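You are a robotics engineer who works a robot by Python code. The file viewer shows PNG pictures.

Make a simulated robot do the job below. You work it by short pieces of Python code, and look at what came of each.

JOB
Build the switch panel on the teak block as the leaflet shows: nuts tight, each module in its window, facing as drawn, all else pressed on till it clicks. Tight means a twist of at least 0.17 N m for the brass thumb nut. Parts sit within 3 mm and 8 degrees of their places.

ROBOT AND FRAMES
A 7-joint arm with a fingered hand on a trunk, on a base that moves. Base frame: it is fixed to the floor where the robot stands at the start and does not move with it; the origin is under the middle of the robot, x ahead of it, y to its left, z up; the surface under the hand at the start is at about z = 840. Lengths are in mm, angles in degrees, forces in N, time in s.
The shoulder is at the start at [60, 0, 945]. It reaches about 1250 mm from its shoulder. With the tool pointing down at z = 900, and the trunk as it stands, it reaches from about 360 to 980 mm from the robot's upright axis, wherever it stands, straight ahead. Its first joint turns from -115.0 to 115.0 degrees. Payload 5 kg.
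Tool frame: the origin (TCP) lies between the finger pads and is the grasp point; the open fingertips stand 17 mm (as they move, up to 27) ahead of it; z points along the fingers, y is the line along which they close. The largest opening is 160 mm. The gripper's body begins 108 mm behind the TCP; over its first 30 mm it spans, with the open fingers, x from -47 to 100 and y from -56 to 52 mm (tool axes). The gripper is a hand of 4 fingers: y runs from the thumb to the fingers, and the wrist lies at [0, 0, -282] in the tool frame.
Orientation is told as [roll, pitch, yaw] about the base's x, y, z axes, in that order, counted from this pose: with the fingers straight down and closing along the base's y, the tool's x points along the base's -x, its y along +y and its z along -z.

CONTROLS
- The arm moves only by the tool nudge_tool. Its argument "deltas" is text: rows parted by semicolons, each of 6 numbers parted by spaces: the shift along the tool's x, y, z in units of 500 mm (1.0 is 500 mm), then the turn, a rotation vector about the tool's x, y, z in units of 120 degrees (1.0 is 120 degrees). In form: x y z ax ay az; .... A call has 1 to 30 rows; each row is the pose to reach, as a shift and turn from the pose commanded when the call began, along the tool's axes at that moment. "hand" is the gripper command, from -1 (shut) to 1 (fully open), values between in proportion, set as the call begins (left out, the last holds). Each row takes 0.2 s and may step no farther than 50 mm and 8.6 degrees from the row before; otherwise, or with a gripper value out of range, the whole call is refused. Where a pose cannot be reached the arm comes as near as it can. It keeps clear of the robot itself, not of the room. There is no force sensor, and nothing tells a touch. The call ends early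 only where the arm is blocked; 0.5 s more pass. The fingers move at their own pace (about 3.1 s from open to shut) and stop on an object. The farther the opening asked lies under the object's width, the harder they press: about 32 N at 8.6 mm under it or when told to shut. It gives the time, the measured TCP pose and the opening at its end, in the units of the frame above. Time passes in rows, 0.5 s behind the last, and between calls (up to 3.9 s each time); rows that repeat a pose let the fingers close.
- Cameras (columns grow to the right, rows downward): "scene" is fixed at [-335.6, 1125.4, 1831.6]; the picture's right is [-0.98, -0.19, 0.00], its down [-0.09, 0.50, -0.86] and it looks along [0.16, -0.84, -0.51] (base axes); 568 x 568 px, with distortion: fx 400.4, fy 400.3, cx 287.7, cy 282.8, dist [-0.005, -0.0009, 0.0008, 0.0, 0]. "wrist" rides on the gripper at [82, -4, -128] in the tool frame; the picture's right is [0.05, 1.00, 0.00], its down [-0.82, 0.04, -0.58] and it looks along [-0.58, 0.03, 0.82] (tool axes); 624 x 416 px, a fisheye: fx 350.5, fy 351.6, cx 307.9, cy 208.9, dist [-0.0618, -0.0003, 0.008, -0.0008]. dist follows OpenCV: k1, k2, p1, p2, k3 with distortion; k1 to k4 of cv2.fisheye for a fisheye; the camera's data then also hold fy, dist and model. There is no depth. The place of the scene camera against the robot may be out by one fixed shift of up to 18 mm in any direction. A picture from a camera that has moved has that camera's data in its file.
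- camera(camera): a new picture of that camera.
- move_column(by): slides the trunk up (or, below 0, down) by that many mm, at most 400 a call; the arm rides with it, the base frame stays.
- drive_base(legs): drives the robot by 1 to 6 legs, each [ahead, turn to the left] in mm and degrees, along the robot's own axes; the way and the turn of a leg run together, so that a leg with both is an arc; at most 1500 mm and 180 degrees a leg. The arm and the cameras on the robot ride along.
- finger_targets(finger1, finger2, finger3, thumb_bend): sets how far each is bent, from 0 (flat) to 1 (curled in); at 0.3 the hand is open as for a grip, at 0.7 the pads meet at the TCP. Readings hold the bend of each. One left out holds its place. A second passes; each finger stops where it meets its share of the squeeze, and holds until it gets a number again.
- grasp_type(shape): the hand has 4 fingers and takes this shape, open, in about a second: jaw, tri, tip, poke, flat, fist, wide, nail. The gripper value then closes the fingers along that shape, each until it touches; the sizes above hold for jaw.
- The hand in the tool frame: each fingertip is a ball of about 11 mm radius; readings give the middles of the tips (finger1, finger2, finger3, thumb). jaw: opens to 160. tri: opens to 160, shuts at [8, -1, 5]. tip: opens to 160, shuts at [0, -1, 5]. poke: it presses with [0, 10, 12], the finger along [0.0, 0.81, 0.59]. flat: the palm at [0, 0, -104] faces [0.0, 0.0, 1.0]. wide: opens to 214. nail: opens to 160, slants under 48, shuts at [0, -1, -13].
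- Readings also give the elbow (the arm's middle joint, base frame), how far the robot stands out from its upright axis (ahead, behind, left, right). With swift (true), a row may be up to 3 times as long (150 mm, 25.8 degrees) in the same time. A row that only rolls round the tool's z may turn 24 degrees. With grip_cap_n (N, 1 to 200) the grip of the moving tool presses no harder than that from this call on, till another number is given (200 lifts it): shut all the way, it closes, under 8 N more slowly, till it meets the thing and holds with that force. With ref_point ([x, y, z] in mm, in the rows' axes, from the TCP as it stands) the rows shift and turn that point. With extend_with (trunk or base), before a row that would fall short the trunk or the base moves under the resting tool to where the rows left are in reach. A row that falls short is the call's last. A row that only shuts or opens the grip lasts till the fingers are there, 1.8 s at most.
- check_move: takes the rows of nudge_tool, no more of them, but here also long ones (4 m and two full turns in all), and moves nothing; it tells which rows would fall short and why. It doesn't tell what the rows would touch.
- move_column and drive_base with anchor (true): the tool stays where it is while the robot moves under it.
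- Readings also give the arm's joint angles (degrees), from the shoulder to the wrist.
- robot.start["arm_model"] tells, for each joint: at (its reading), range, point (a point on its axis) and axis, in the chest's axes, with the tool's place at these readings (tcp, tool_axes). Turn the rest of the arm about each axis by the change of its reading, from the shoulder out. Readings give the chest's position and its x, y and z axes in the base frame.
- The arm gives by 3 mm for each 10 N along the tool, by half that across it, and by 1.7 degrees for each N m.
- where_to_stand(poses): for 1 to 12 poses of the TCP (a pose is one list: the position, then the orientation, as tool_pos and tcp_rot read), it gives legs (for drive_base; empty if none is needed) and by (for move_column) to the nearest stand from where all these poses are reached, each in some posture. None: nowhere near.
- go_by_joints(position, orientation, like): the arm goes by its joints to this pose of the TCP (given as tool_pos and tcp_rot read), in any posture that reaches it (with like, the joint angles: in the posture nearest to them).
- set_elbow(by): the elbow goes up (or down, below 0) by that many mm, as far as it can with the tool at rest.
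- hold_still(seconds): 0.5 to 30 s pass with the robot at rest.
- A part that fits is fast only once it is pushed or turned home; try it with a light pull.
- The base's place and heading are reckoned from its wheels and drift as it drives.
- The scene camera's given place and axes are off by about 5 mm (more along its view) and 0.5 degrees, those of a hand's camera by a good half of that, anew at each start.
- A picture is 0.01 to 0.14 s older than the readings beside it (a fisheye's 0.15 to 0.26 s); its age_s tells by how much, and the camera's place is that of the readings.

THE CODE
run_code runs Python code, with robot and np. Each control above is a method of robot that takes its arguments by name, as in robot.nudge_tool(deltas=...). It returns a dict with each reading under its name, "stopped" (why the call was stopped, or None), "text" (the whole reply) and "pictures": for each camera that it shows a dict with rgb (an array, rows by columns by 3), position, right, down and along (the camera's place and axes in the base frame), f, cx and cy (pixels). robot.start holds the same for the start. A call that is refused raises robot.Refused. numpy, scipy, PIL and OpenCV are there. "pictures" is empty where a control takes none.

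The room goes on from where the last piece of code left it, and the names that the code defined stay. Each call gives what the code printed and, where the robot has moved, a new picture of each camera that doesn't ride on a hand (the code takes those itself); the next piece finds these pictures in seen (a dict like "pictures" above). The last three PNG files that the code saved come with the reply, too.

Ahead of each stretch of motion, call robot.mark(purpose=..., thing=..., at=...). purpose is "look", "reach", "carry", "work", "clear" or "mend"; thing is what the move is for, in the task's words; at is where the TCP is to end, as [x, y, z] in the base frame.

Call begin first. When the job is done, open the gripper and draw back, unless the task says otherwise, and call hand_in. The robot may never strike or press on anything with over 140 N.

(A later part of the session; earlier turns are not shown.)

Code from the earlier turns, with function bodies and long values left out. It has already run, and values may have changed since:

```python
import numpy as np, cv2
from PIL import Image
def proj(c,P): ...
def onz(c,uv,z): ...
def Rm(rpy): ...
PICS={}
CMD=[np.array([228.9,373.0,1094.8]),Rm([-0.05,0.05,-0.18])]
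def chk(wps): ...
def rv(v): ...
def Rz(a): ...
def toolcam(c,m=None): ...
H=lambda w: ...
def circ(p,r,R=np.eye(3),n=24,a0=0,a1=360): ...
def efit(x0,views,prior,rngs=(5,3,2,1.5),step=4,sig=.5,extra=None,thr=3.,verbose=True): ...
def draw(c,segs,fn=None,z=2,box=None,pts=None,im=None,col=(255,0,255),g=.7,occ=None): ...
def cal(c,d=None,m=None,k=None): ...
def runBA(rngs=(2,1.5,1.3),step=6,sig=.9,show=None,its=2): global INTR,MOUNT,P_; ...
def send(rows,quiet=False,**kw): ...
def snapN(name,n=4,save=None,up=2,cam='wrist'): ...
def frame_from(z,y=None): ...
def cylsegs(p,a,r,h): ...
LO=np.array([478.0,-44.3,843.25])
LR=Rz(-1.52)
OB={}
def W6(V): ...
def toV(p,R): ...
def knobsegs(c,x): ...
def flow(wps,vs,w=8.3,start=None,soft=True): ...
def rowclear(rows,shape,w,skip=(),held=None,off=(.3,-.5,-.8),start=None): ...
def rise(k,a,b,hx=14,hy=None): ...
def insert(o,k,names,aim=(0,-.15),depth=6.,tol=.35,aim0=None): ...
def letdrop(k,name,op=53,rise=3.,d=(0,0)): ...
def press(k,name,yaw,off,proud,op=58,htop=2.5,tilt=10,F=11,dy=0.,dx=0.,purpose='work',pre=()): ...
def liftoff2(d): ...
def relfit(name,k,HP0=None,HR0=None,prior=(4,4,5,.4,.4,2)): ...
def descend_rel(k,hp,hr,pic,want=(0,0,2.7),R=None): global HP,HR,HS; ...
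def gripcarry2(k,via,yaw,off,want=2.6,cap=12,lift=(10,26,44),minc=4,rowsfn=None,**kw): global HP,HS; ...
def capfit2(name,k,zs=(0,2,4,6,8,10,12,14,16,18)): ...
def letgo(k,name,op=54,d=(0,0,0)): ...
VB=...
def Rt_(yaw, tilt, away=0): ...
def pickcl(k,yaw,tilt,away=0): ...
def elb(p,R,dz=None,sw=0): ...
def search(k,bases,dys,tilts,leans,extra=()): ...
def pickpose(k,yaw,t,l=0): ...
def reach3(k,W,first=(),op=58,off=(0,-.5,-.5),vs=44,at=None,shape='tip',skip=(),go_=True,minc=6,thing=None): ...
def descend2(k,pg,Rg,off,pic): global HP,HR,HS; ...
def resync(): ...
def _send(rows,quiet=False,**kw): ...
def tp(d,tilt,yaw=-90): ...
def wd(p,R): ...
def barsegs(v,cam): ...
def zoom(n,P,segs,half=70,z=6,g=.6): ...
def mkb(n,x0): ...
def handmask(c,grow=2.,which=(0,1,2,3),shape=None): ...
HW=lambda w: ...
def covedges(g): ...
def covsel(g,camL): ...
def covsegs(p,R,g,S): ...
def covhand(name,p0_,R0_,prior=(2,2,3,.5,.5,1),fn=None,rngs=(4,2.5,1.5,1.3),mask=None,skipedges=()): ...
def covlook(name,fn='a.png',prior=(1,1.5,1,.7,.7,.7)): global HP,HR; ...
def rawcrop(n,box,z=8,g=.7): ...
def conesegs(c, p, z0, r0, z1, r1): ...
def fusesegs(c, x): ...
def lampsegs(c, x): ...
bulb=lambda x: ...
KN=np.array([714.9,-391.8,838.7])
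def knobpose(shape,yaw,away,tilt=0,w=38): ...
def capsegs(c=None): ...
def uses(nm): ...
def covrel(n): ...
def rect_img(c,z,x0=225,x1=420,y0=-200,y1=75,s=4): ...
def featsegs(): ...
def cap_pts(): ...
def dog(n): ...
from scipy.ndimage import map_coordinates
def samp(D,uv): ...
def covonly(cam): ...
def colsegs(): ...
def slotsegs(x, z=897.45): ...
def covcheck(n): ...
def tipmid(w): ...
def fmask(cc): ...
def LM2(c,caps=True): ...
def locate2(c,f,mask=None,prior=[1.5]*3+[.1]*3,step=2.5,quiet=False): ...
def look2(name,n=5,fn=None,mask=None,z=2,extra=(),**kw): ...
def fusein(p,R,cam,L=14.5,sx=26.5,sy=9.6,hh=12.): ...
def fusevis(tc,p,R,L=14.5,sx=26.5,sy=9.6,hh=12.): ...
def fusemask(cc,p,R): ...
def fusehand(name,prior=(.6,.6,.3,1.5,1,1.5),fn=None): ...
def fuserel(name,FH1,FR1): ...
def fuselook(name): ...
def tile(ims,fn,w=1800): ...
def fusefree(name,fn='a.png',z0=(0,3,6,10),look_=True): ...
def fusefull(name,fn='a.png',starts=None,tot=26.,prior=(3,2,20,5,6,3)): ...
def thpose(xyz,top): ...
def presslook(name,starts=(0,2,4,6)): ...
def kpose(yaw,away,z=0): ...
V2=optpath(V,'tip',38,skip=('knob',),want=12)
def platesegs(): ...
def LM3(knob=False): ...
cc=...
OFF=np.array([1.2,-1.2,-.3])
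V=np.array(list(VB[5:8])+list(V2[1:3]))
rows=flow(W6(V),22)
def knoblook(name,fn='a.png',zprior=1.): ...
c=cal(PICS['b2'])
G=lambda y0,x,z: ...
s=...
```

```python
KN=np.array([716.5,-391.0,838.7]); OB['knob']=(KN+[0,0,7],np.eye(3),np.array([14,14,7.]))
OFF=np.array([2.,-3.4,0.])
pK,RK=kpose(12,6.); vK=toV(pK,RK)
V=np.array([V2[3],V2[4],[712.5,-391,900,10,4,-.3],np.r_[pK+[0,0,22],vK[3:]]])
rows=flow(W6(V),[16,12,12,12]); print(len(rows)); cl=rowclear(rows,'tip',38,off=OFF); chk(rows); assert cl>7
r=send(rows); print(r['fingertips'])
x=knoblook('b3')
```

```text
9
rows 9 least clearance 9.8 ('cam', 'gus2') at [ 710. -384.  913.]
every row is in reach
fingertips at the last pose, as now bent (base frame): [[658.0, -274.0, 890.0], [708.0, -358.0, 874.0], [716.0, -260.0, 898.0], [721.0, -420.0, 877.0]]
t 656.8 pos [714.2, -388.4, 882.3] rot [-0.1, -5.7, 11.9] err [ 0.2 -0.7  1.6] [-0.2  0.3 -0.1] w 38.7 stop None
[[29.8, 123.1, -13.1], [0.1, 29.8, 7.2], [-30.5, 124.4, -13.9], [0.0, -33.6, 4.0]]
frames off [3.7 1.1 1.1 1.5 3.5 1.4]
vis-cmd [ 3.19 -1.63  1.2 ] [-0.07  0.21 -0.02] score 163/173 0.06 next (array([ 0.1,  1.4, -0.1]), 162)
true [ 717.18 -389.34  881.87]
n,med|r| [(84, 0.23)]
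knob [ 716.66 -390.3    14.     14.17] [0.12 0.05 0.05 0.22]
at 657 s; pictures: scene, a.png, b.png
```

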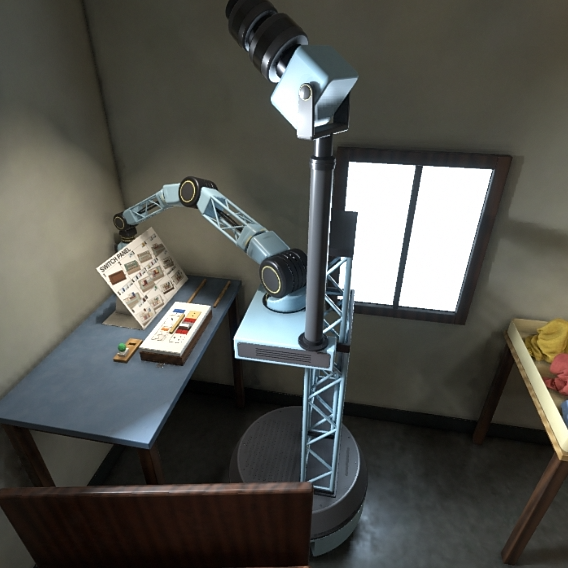

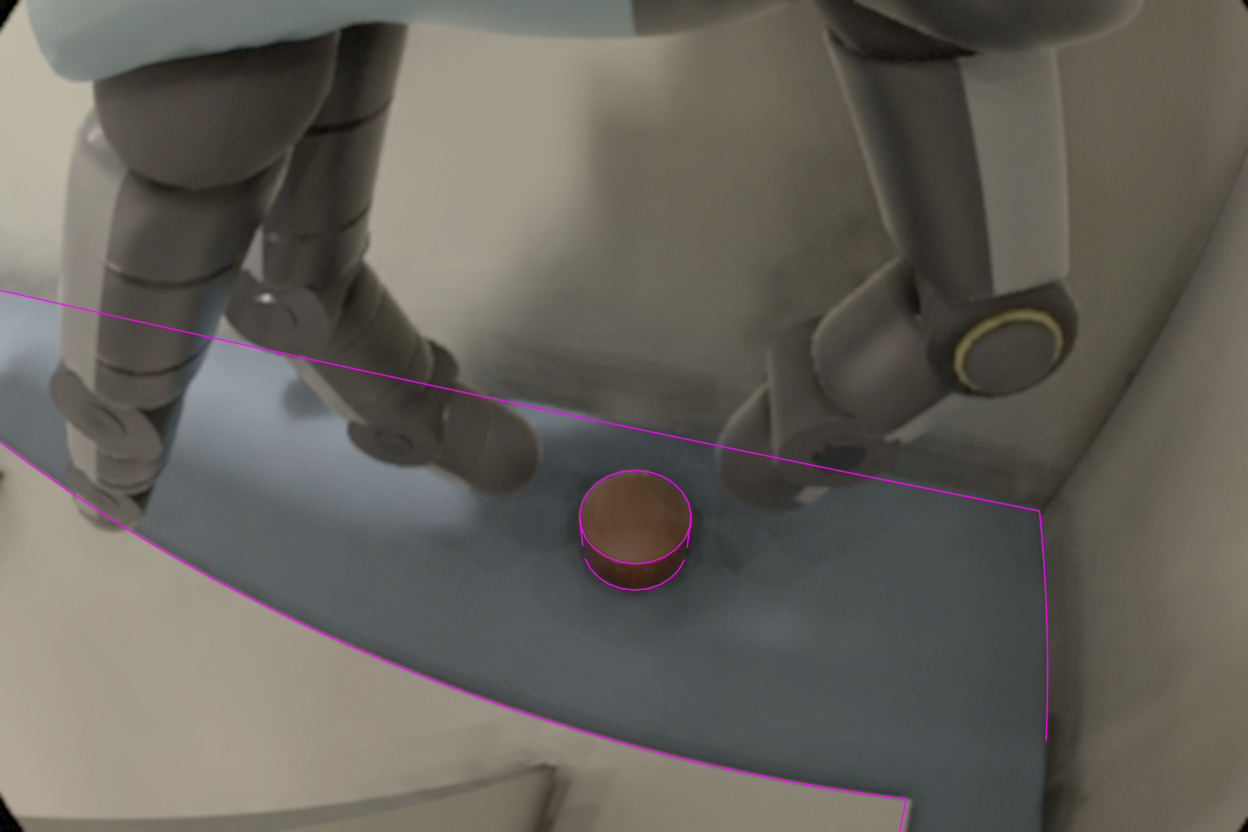

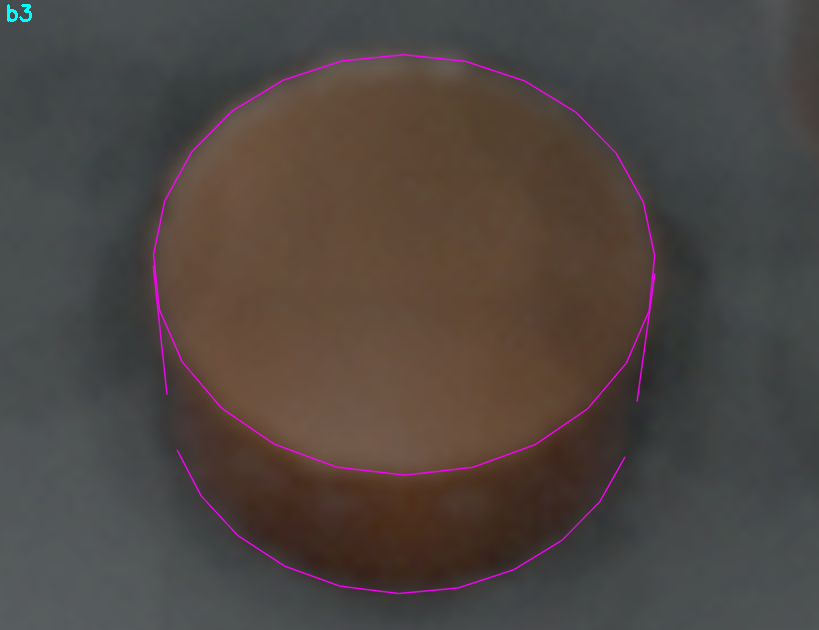

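```python
p,R=CMD[0].copy(),CMD[1].copy()
rows=flow([(p+[-.8,-.9,-22.3],R)],7)
r=send(rows); print(r['fingertips'])
x=knoblook('b4'); pt,Rt=PICS['b4']['true']; print('tips',[np.round(pt+Rt@np.array(r['fingertips'][i]),1) for i in(1,3)], 'knob top in tool',Rt.T@(np.r_[x[:2],838.7+x[3]]-pt))
```

```text
t 658.2 pos [713.8, -389.1, 859.1] rot [-0.1, -5.8, 11.8] err [ 0.6 -0.5  0.7] [-0.1  0.2 -0.2] w 39.0 stop None
[[29.8, 123.1, -13.1], [0.1, 29.8, 7.2], [-30.5, 124.4, -13.9], [0.0, -33.6, 4.0]]
vis-cmd [ 4.54 -2.27 -0.66] [ 0.11  0.2  -0.06] score 157/171 0.14 next (array([-0.1, -1.7,  0.4]), 149)
true [ 717.73 -390.88  857.72]
n,med|r| [(85, 0.25)]
knob [ 715.9  -390.44   13.85   13.77] [0.11 0.05 0.05 0.18]
tips [array([ 712.2, -361.6,  850.6]), array([ 725.1, -423.7,  853.6])] knob top in tool [2.22 0.79 5.04]
at 658 s; pictures: scene, a.png, b.png
```

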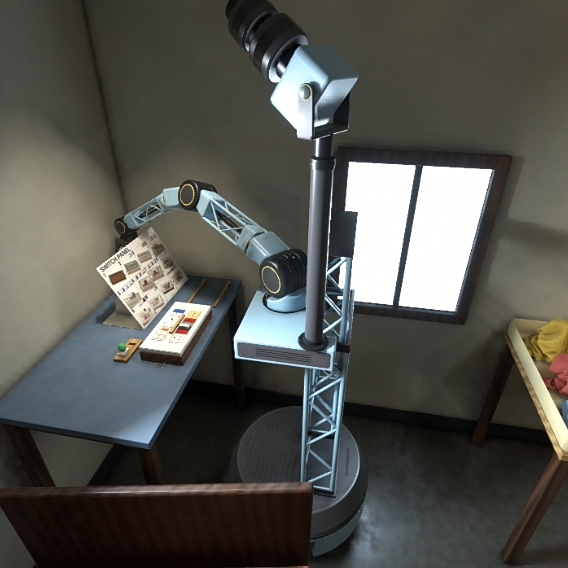

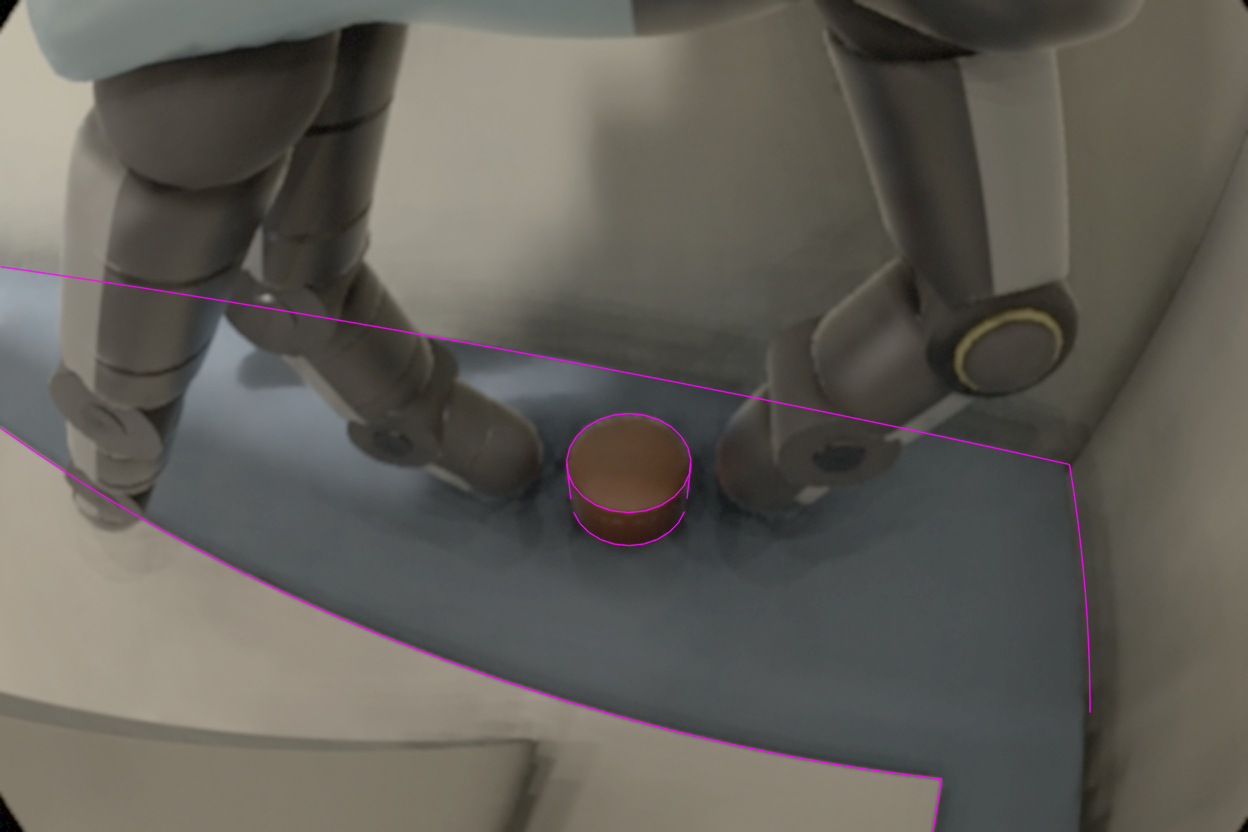

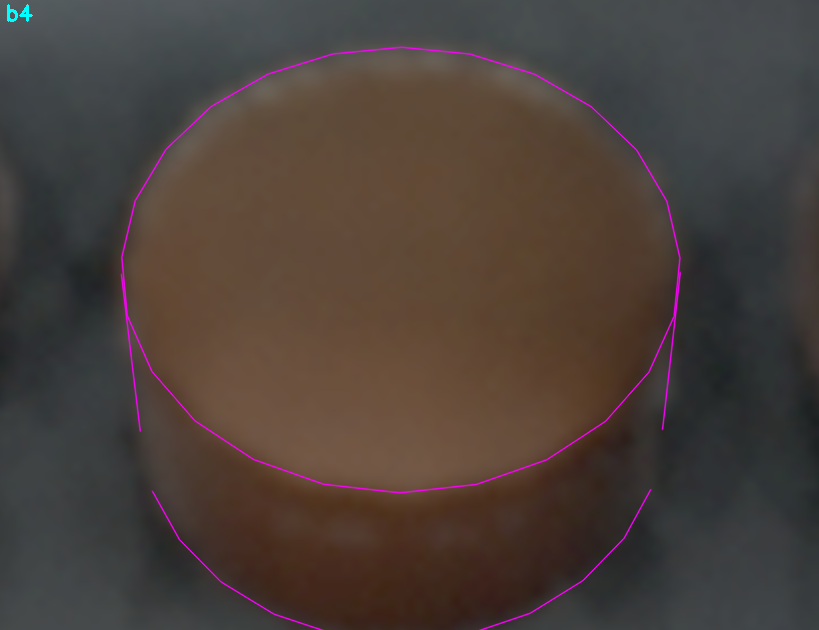

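```python
p,R=CMD[0].copy(),CMD[1].copy()
g=p+R@[1.4,0.3,0]; g[2]=p[2]-1.1
r=send([(g,R)])
robot.mark(purpose='carry',thing='brown knob',at=[355,-58,922])
r=send([(g,R),(g,R),(g+[0,0,2],R),(g+[0,0,7],R),(g+[0,0,14],R),(g+[0,0,20],R),(g+[0,0,22],R)],hand=H(17),grip_cap_n=5); print(r['fingertips'])
def knobin(tc,p,a):
    R=frame_from(a); d=R.T@(tc['position']-p); ang=np.degrees(np.arctan2(d[1],d[0]))
    s=circ(p,14,R)+circ(p-a*14,14,R,n=10,a0=ang-70,a1=ang+70)
    return s
KH=np.array([0,.5,6.]); KA=R.T@[0,0,1.]
def knobhand(name,fn='a.png',prior=(3,3,3,4,4),take=True):
    if take: cc=snapN(name,6); cc['shape']='tip'
    cc=PICS[name]; cc['mask']=handmask(cc,grow=.5); cal(cc); tc=toolcam(cc)
    def f(x): return tc,knobin(tc,KH+x[:3],rv([x[3],x[4],0])@KA)
    x,sd=efit(np.zeros(5),[f],prior,rngs=(5,3,2,1.5,1.3),step=1,thr=1.2); print('knob in tool',KH+x[:3],'tilt',x[3:],'sd',sd)
    if fn: tile([draw(tc,f(x)[1],None,z=8,g=.5,box=(500,370,760,590)),draw(tc,[],None,z=8,g=.5,box=(500,370,760,590))],fn,w=2200)
    return KH+x[:3],rv([x[3],x[4],0])@KA
KH1,KA1=knobhand('b5')
```

```text
t 658.6 pos [713.0, -389.5, 860.7] rot [-0.1, -5.8, 11.8] err [ 1.2 -0.9  3.4] [-0.1  0.2 -0.2] w 39.0 stop None
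t 660.4 pos [713.4, -388.5, 878.9] rot [-0.1, -5.8, 11.8] err [ 1.6  0.1 -0.4] [-0.1  0.2 -0.2] w 23.0 stop None
[[30.7, 101.8, 0.6], [0.6, 21.0, 6.1], [-29.8, 110.0, -3.0], [0.4, -26.1, 3.9]]
frames off [4.6 0.8 0.6 3.1 3.  1.4]
n,med|r| [(46, 0.23)]
knob in tool [-1.81  1.2  10.06] tilt [2.28 0.39] sd [0.25 0.1  0.46 0.67 0.46]
at 660 s; pictures: scene, a.png
```

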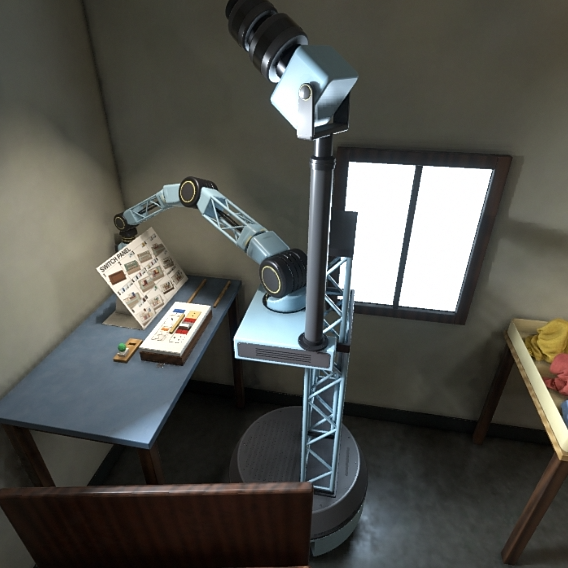

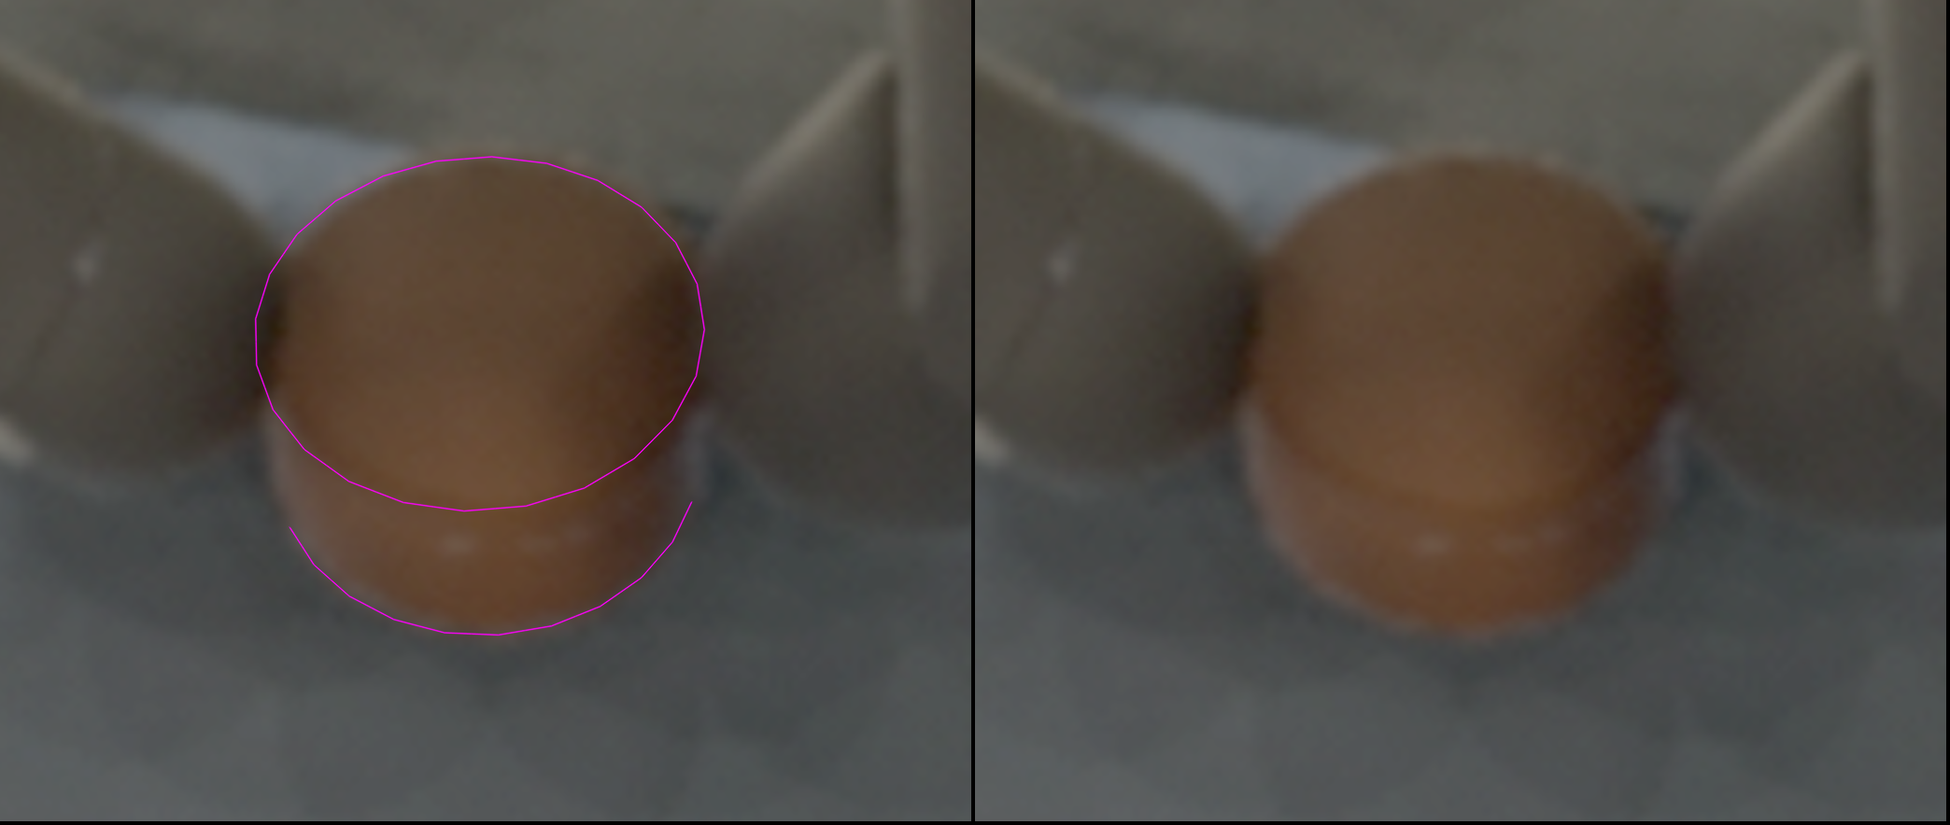

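```python
def knobprofile(name):
    cc=PICS[name]; tc=toolcam(cc); im=cc['rgb'].astype(np.float32); sat=(im[...,0]-im[...,2])/(im.sum(2)+30)
    c0=proj(tc,np.array([[0,1,10.]]))[0]; out=[]
    for a in np.arange(0,360,15):
        d=np.array([np.sin(np.radians(a)),np.cos(np.radians(a))]); t=np.arange(15,48,.1); v=map_coordinates(sat,[c0[1]+t*d[1],c0[0]+t*d[0]],order=1)
        th=(np.median(v[:40])+np.median(v[-40:]))/2; i=np.argmax(v<th); out.append(t[i])
    return np.round(out,1)
print(knobprofile('b4')); print(knobprofile('b5'))
for n in('b4','b5'):
    PICS[n]['shape']='tip'; k=knobhand(n,fn=None,take=False,prior=(3,3,3,.5,.5))
tile([draw(toolcam(PICS[n]),knobin(toolcam(PICS[n]),np.array([.8,1,6.5]),KA),None,z=8,g=.5,box=(500,370,760,590)) for n in('b4','b5')],'a.png',w=2200)
```

```text
[23.4 24.  25.2 26.4 28.1 29.8 31.  30.7 31.7 35.1 39.3 40.4 40.3 39.7 37.4 30.8 30.2 30.2 29.4 29.  27.4 26.4 24.9 23.7]
[26.  25.5 25.4 26.6 27.  27.2 28.2 29.  30.  33.3 36.3 37.2 38.  37.7 37.  34.6 29.  29.2 27.8 29.6 29.9 28.8 27.2 26.3]
n,med|r| [(63, 0.19)]
knob in tool [1.24 0.84 6.64] tilt [-0.11 -0.37] sd [0.21 0.06 0.38 0.38 0.31]
n,med|r| [(46, 0.29)]
knob in tool [-1.9   1.05 10.24] tilt [0.63 0.09] sd [0.25 0.09 0.45 0.42 0.38]
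at 660 s; pictures: a.png
```

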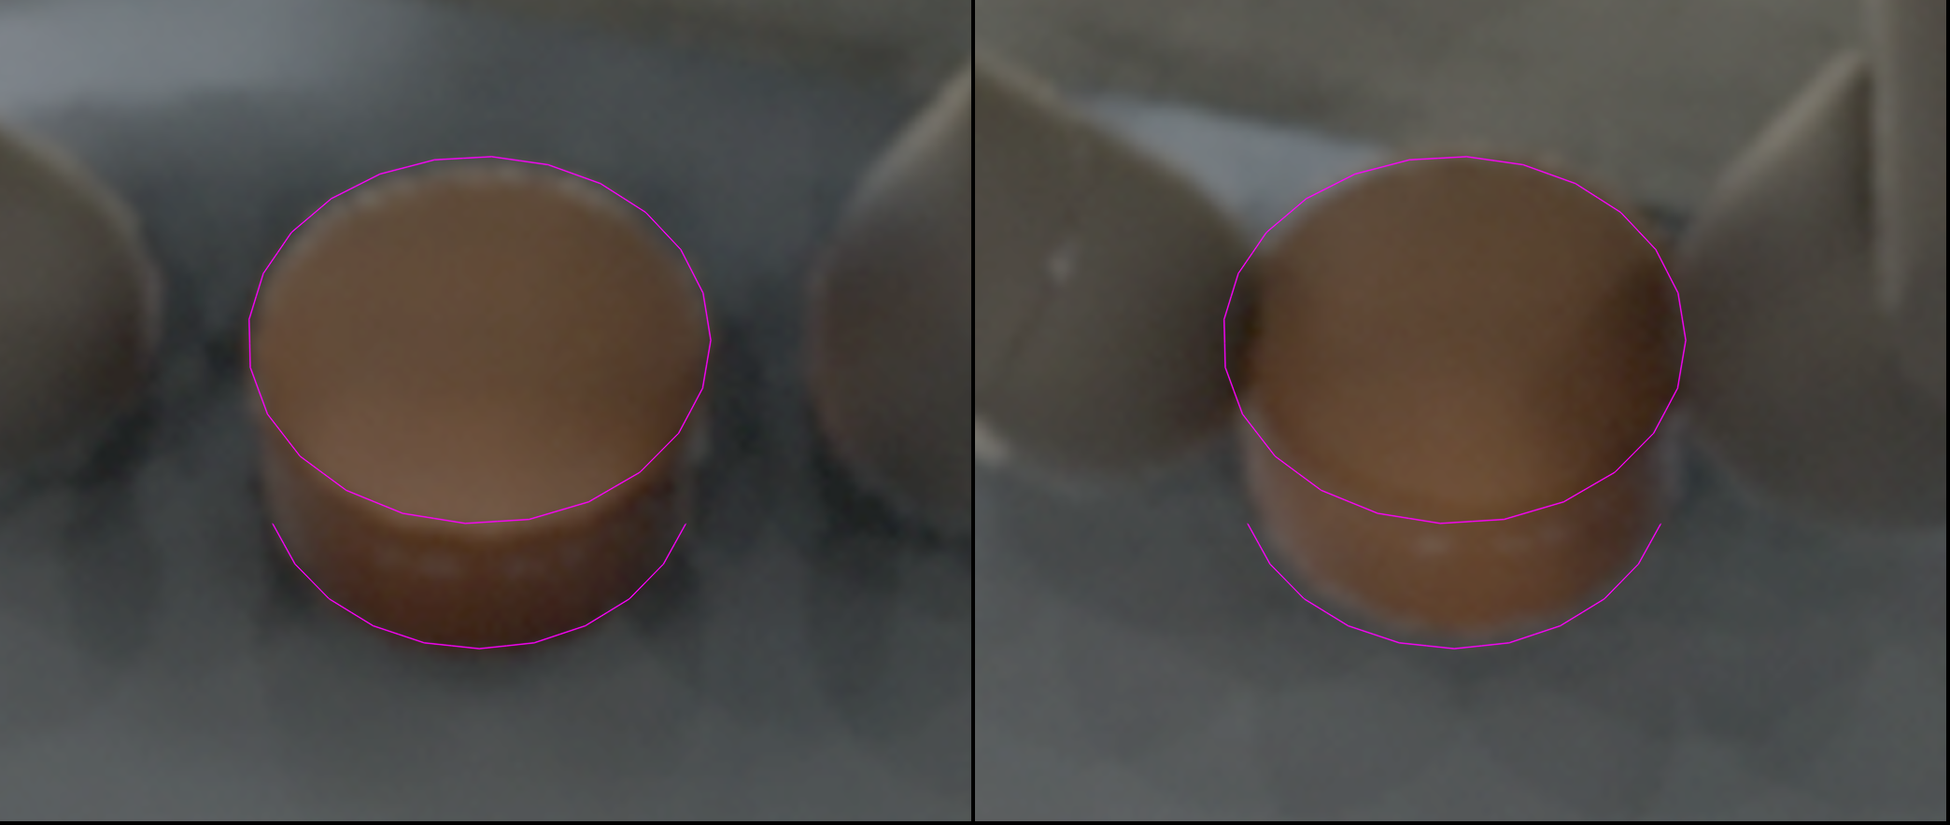

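```python
r=robot.hold_still(seconds=1.5); LAST=r; print(r['fingertips'],r['gripper_width'])
k=knobhand('b6',fn=None,prior=(3,3,3,.5,.5)); print(knobprofile('b5')); print(knobprofile('b6'))
tile([draw(toolcam(PICS[n]),knobin(toolcam(PICS[n]),np.array([0,1,7.]),KA),None,z=8,g=.5,box=(500,370,760,590)) for n in('b5','b6')],'a.png',w=2200)
```

```text
[[29.4, 101.7, 1.3], [0.6, 21.0, 6.1], [-29.5, 109.1, -2.4], [0.4, -26.1, 3.9]] 23.0
n,med|r| [(45, 0.28)]
knob in tool [-1.83  1.03 10.07] tilt [0.61 0.2 ] sd [0.26 0.1  0.47 0.43 0.36]
[26.  25.5 25.4 26.6 27.  27.2 28.2 29.  30.  33.3 36.3 37.2 38.  37.7 37.  34.6 29.  29.2 27.8 29.6 29.9 28.8 27.2 26.3]
[26.  25.5 25.3 26.7 26.8 27.1 28.1 28.6 30.1 33.2 36.1 37.2 37.8 37.8 37.  34.4 28.9 29.2 28.3 29.3 29.8 28.8 27.3 26. ]
at 662 s; pictures: scene, a.png
```

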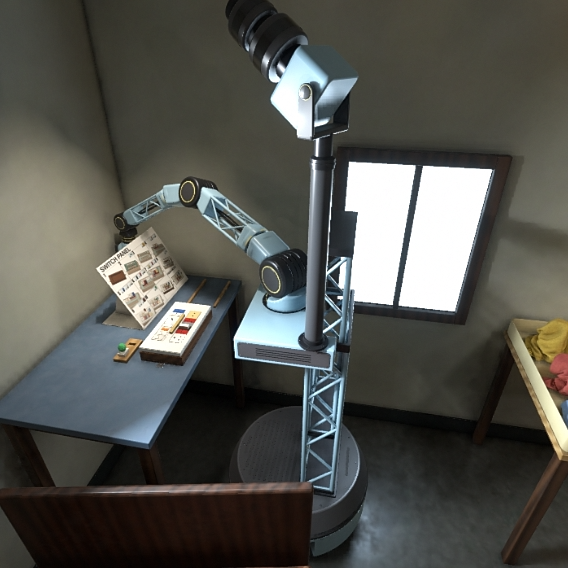

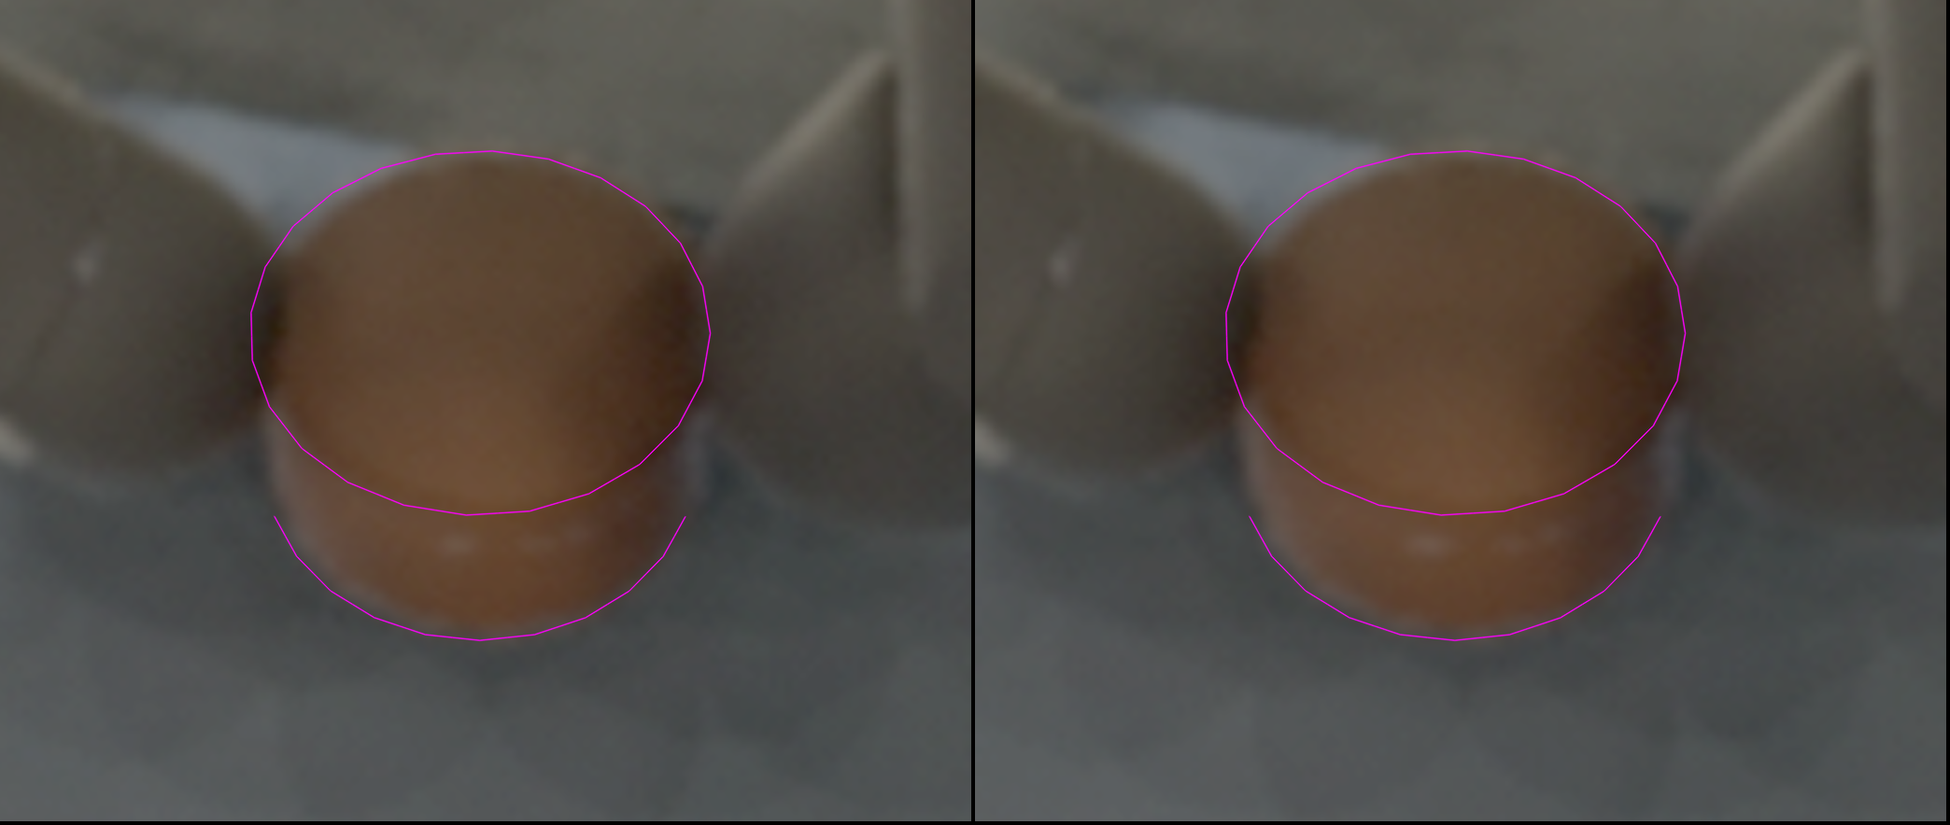

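```python
OB.pop('knob',None); KH=np.array([0.,1.,6.8])
KS=np.array([np.r_[KH-KA*7+[a,b,0],9.] for a,b in((6,0),(-6,0),(0,6),(0,-6))])
OFF=np.array([2.3,-2.5,0.])
V=np.array([[712.5,-391,900,10,4,-.3],V2[4],V2[3],V2[2],V2[1],[711.6,-200,905,-1,2,0],[711.5,-135,909,0,.7,0],[711,-42,907,-2,1.2,0],[709,-3,911,-3,2,0],[698,20,921,-5,2,0]])
rows=flow(W6(V),[12,12,14,20,22,22,22,22,22,22]); print(len(rows)); cl=rowclear(rows,'tipc',26,off=OFF,held=KS); chk(rows); assert cl>6
r=send(rows); print(r['fingertips'])
k=knobhand('b7',prior=(3,3,3,.5,.5)); print(knobprofile('b6')); print(knobprofile('b7'))
```

```text
25
rows 25 least clearance 6.4 ('cam', 'gus1') at [ 712. -140.  909.]
every row is in reach
fingertips at the last pose, as now bent (base frame): [[674.0, 126.0, 919.0], [698.0, 44.0, 915.0], [735.0, 129.0, 924.0], [693.0, -3.0, 917.0]]
t 667.2 pos [695.6, 22.4, 921.7] rot [0.1, -1.9, -5.1] err [-0.1 -0.1  0.7] [-0.1  0.1 -0.1] w 22.9 stop None
[[29.4, 101.7, 1.3], [0.6, 21.0, 6.1], [-29.5, 109.1, -2.4], [0.4, -26.1, 3.9]]
frames off [0.4 0.5 2.4 3.7 5.9 1.3]
n,med|r| [(53, 0.31)]
knob in tool [-1.61  0.76  9.45] tilt [0.16 0.42] sd [0.25 0.08 0.45 0.4  0.37]
[26.  25.5 25.3 26.7 26.8 27.1 28.1 28.6 30.1 33.2 36.1 37.2 37.8 37.8 37.  34.4 28.9 29.2 28.3 29.3 29.8 28.8 27.3 26. ]
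[26.2 26.  26.3 27.2 27.5 27.  27.9 26.6 26.3 30.  35.8 37.5 38.6 38.7 38.2 36.1 32.  30.9 30.3 31.1 29.7 28.7 27.4 26.4]
at 667 s; pictures: scene, a.png
```

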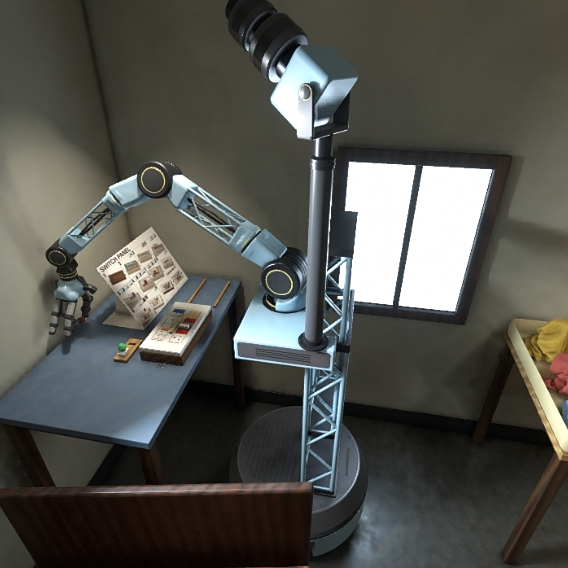

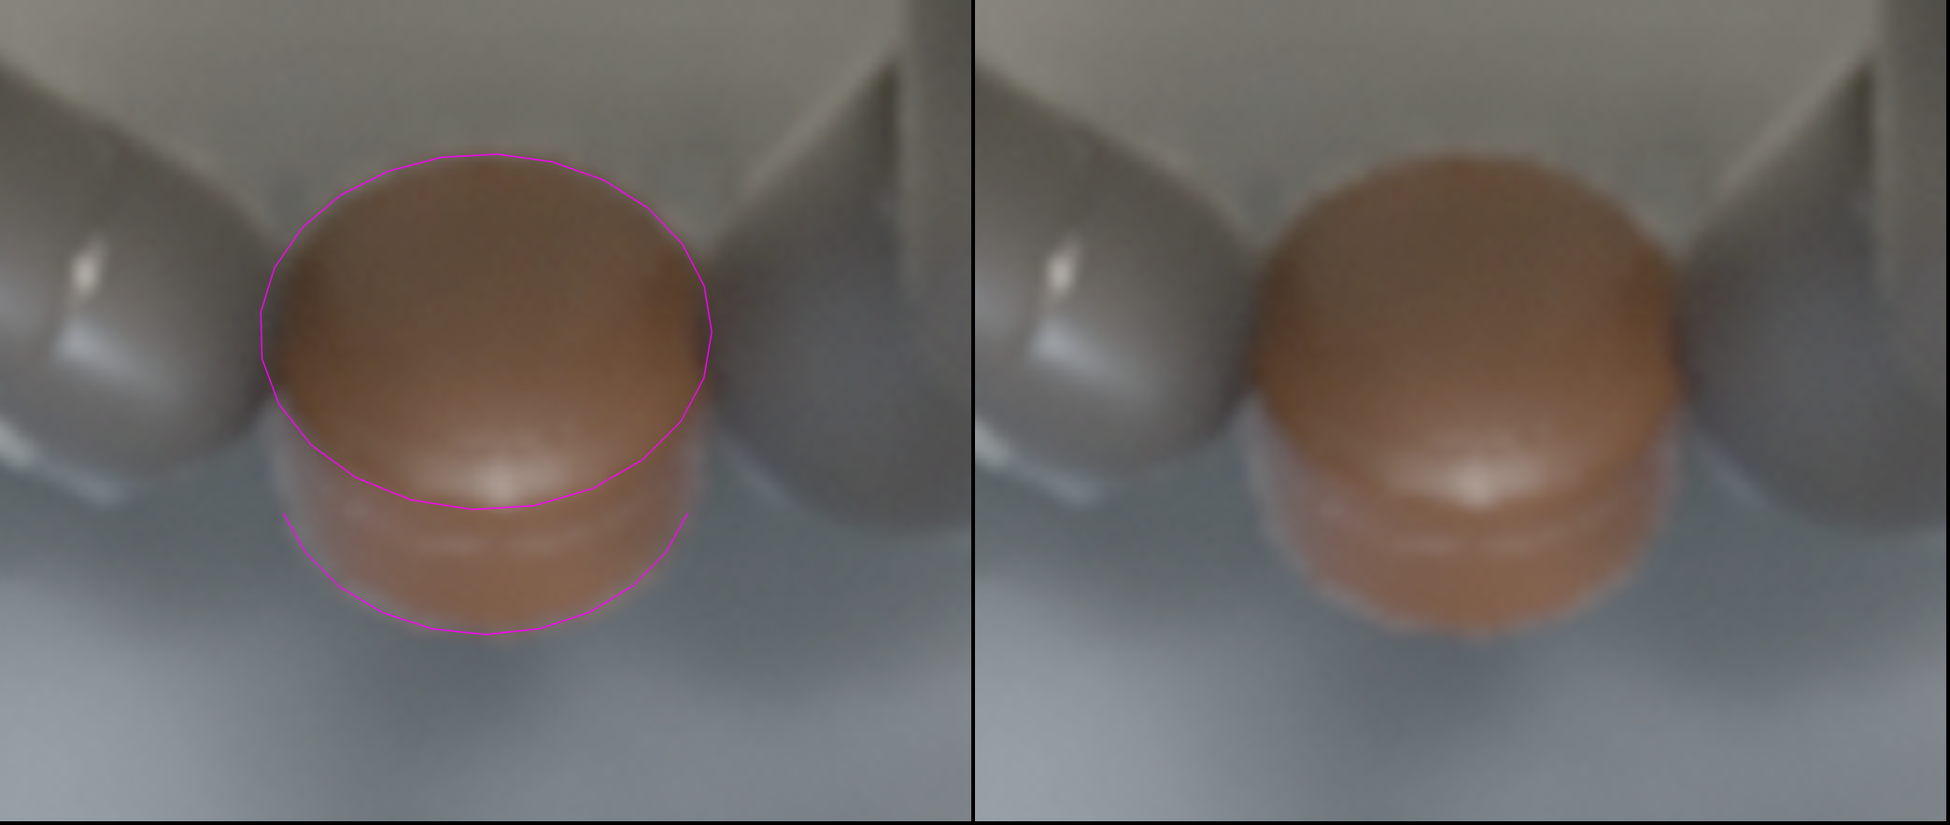

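```python
SH=np.array([356.0,-58.5,907.45])
RKp=Rz(-3)@rv([0,-6,0])@Rm([0,0,0]); print(RKp@KA)
hov=SH+[0,0,14+34]-RKp@KH
OFF=np.array([.5,-1.,-1.2])
V=np.array([[660,48,934,-7,2,0],[590,60,945,-8,3,0],[500,52,956,-7,4,0],[410,5,964,-5,5,0],toV(hov+[8,8,1],RKp),toV(hov,RKp)])
rows=flow(W6(V),[26,34,36,36,32,14]); print(len(rows)); cl=rowclear(rows,'tipc',26,off=OFF,held=KS); chk(rows); assert cl>8
r=send(rows); print(r['fingertips'])
def knobmask(cc):
    tc=toolcam(cc); m=handmask(cc).astype(np.uint8); R=frame_from(KA); Q=np.array([q[0] for z in(1.5,-15.5) for q in circ(KH+KA*z,15.5,R)])
    cv2.fillConvexPoly(m,cv2.convexHull(proj(tc,Q).round().astype(np.int32)),1); return m>0
k=knobhand('b8',fn='b.png',prior=(3,3,3,.5,.5))
cc=PICS['b8']; c=locate2(cc,LM2(cc),mask=knobmask(cc)); print(cc['true'][0])
s,oc=LM2(cc)(P_); im=draw(c,s,None,g=.8,occ=oc,col=(0,255,255),z=3); draw(c,cylsegs(SH-[0,0,5],[0,0,1.],3,5),'a.png',im=im,z=3)
```

```text
[ 0. -0.  1.]
15
rows 15 least clearance 26.7 ('f3', 'wall') at [693.  24. 921.]
every row is in reach
fingertips at the last pose, as now bent (base frame): [[330.0, 44.0, 959.0], [356.0, -37.0, 957.0], [390.0, 49.0, 969.0], [354.0, -84.0, 959.0]]
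t 670.5 pos [352.4, -60.5, 964.0] rot [0.0, -6.0, -3.0] err [-2.3 -2.   0.6] [0. 0. 0.] w 22.9 stop None
[[29.4, 101.7, 1.3], [0.6, 21.0, 6.1], [-29.5, 109.1, -2.4], [0.4, -26.1, 3.9]]
frames off [ 7.3  0.7  2.1  0.6  1.1 10.1]
n,med|r| [(55, 0.19)]
knob in tool [-2.53  0.49 10.73] tilt [-0.03 -0.22] sd [0.24 0.07 0.44 0.38 0.32]
vis-cmd [ 1.32 -0.67 -0.7 ] [ 0.02 -0.02  0.08] score 343/434 0.21 next (array([-0.4, -1.2,  1.1]), 291)
[356.06 -59.14 962.71]
at 671 s; pictures: scene, b.png, a.png
```

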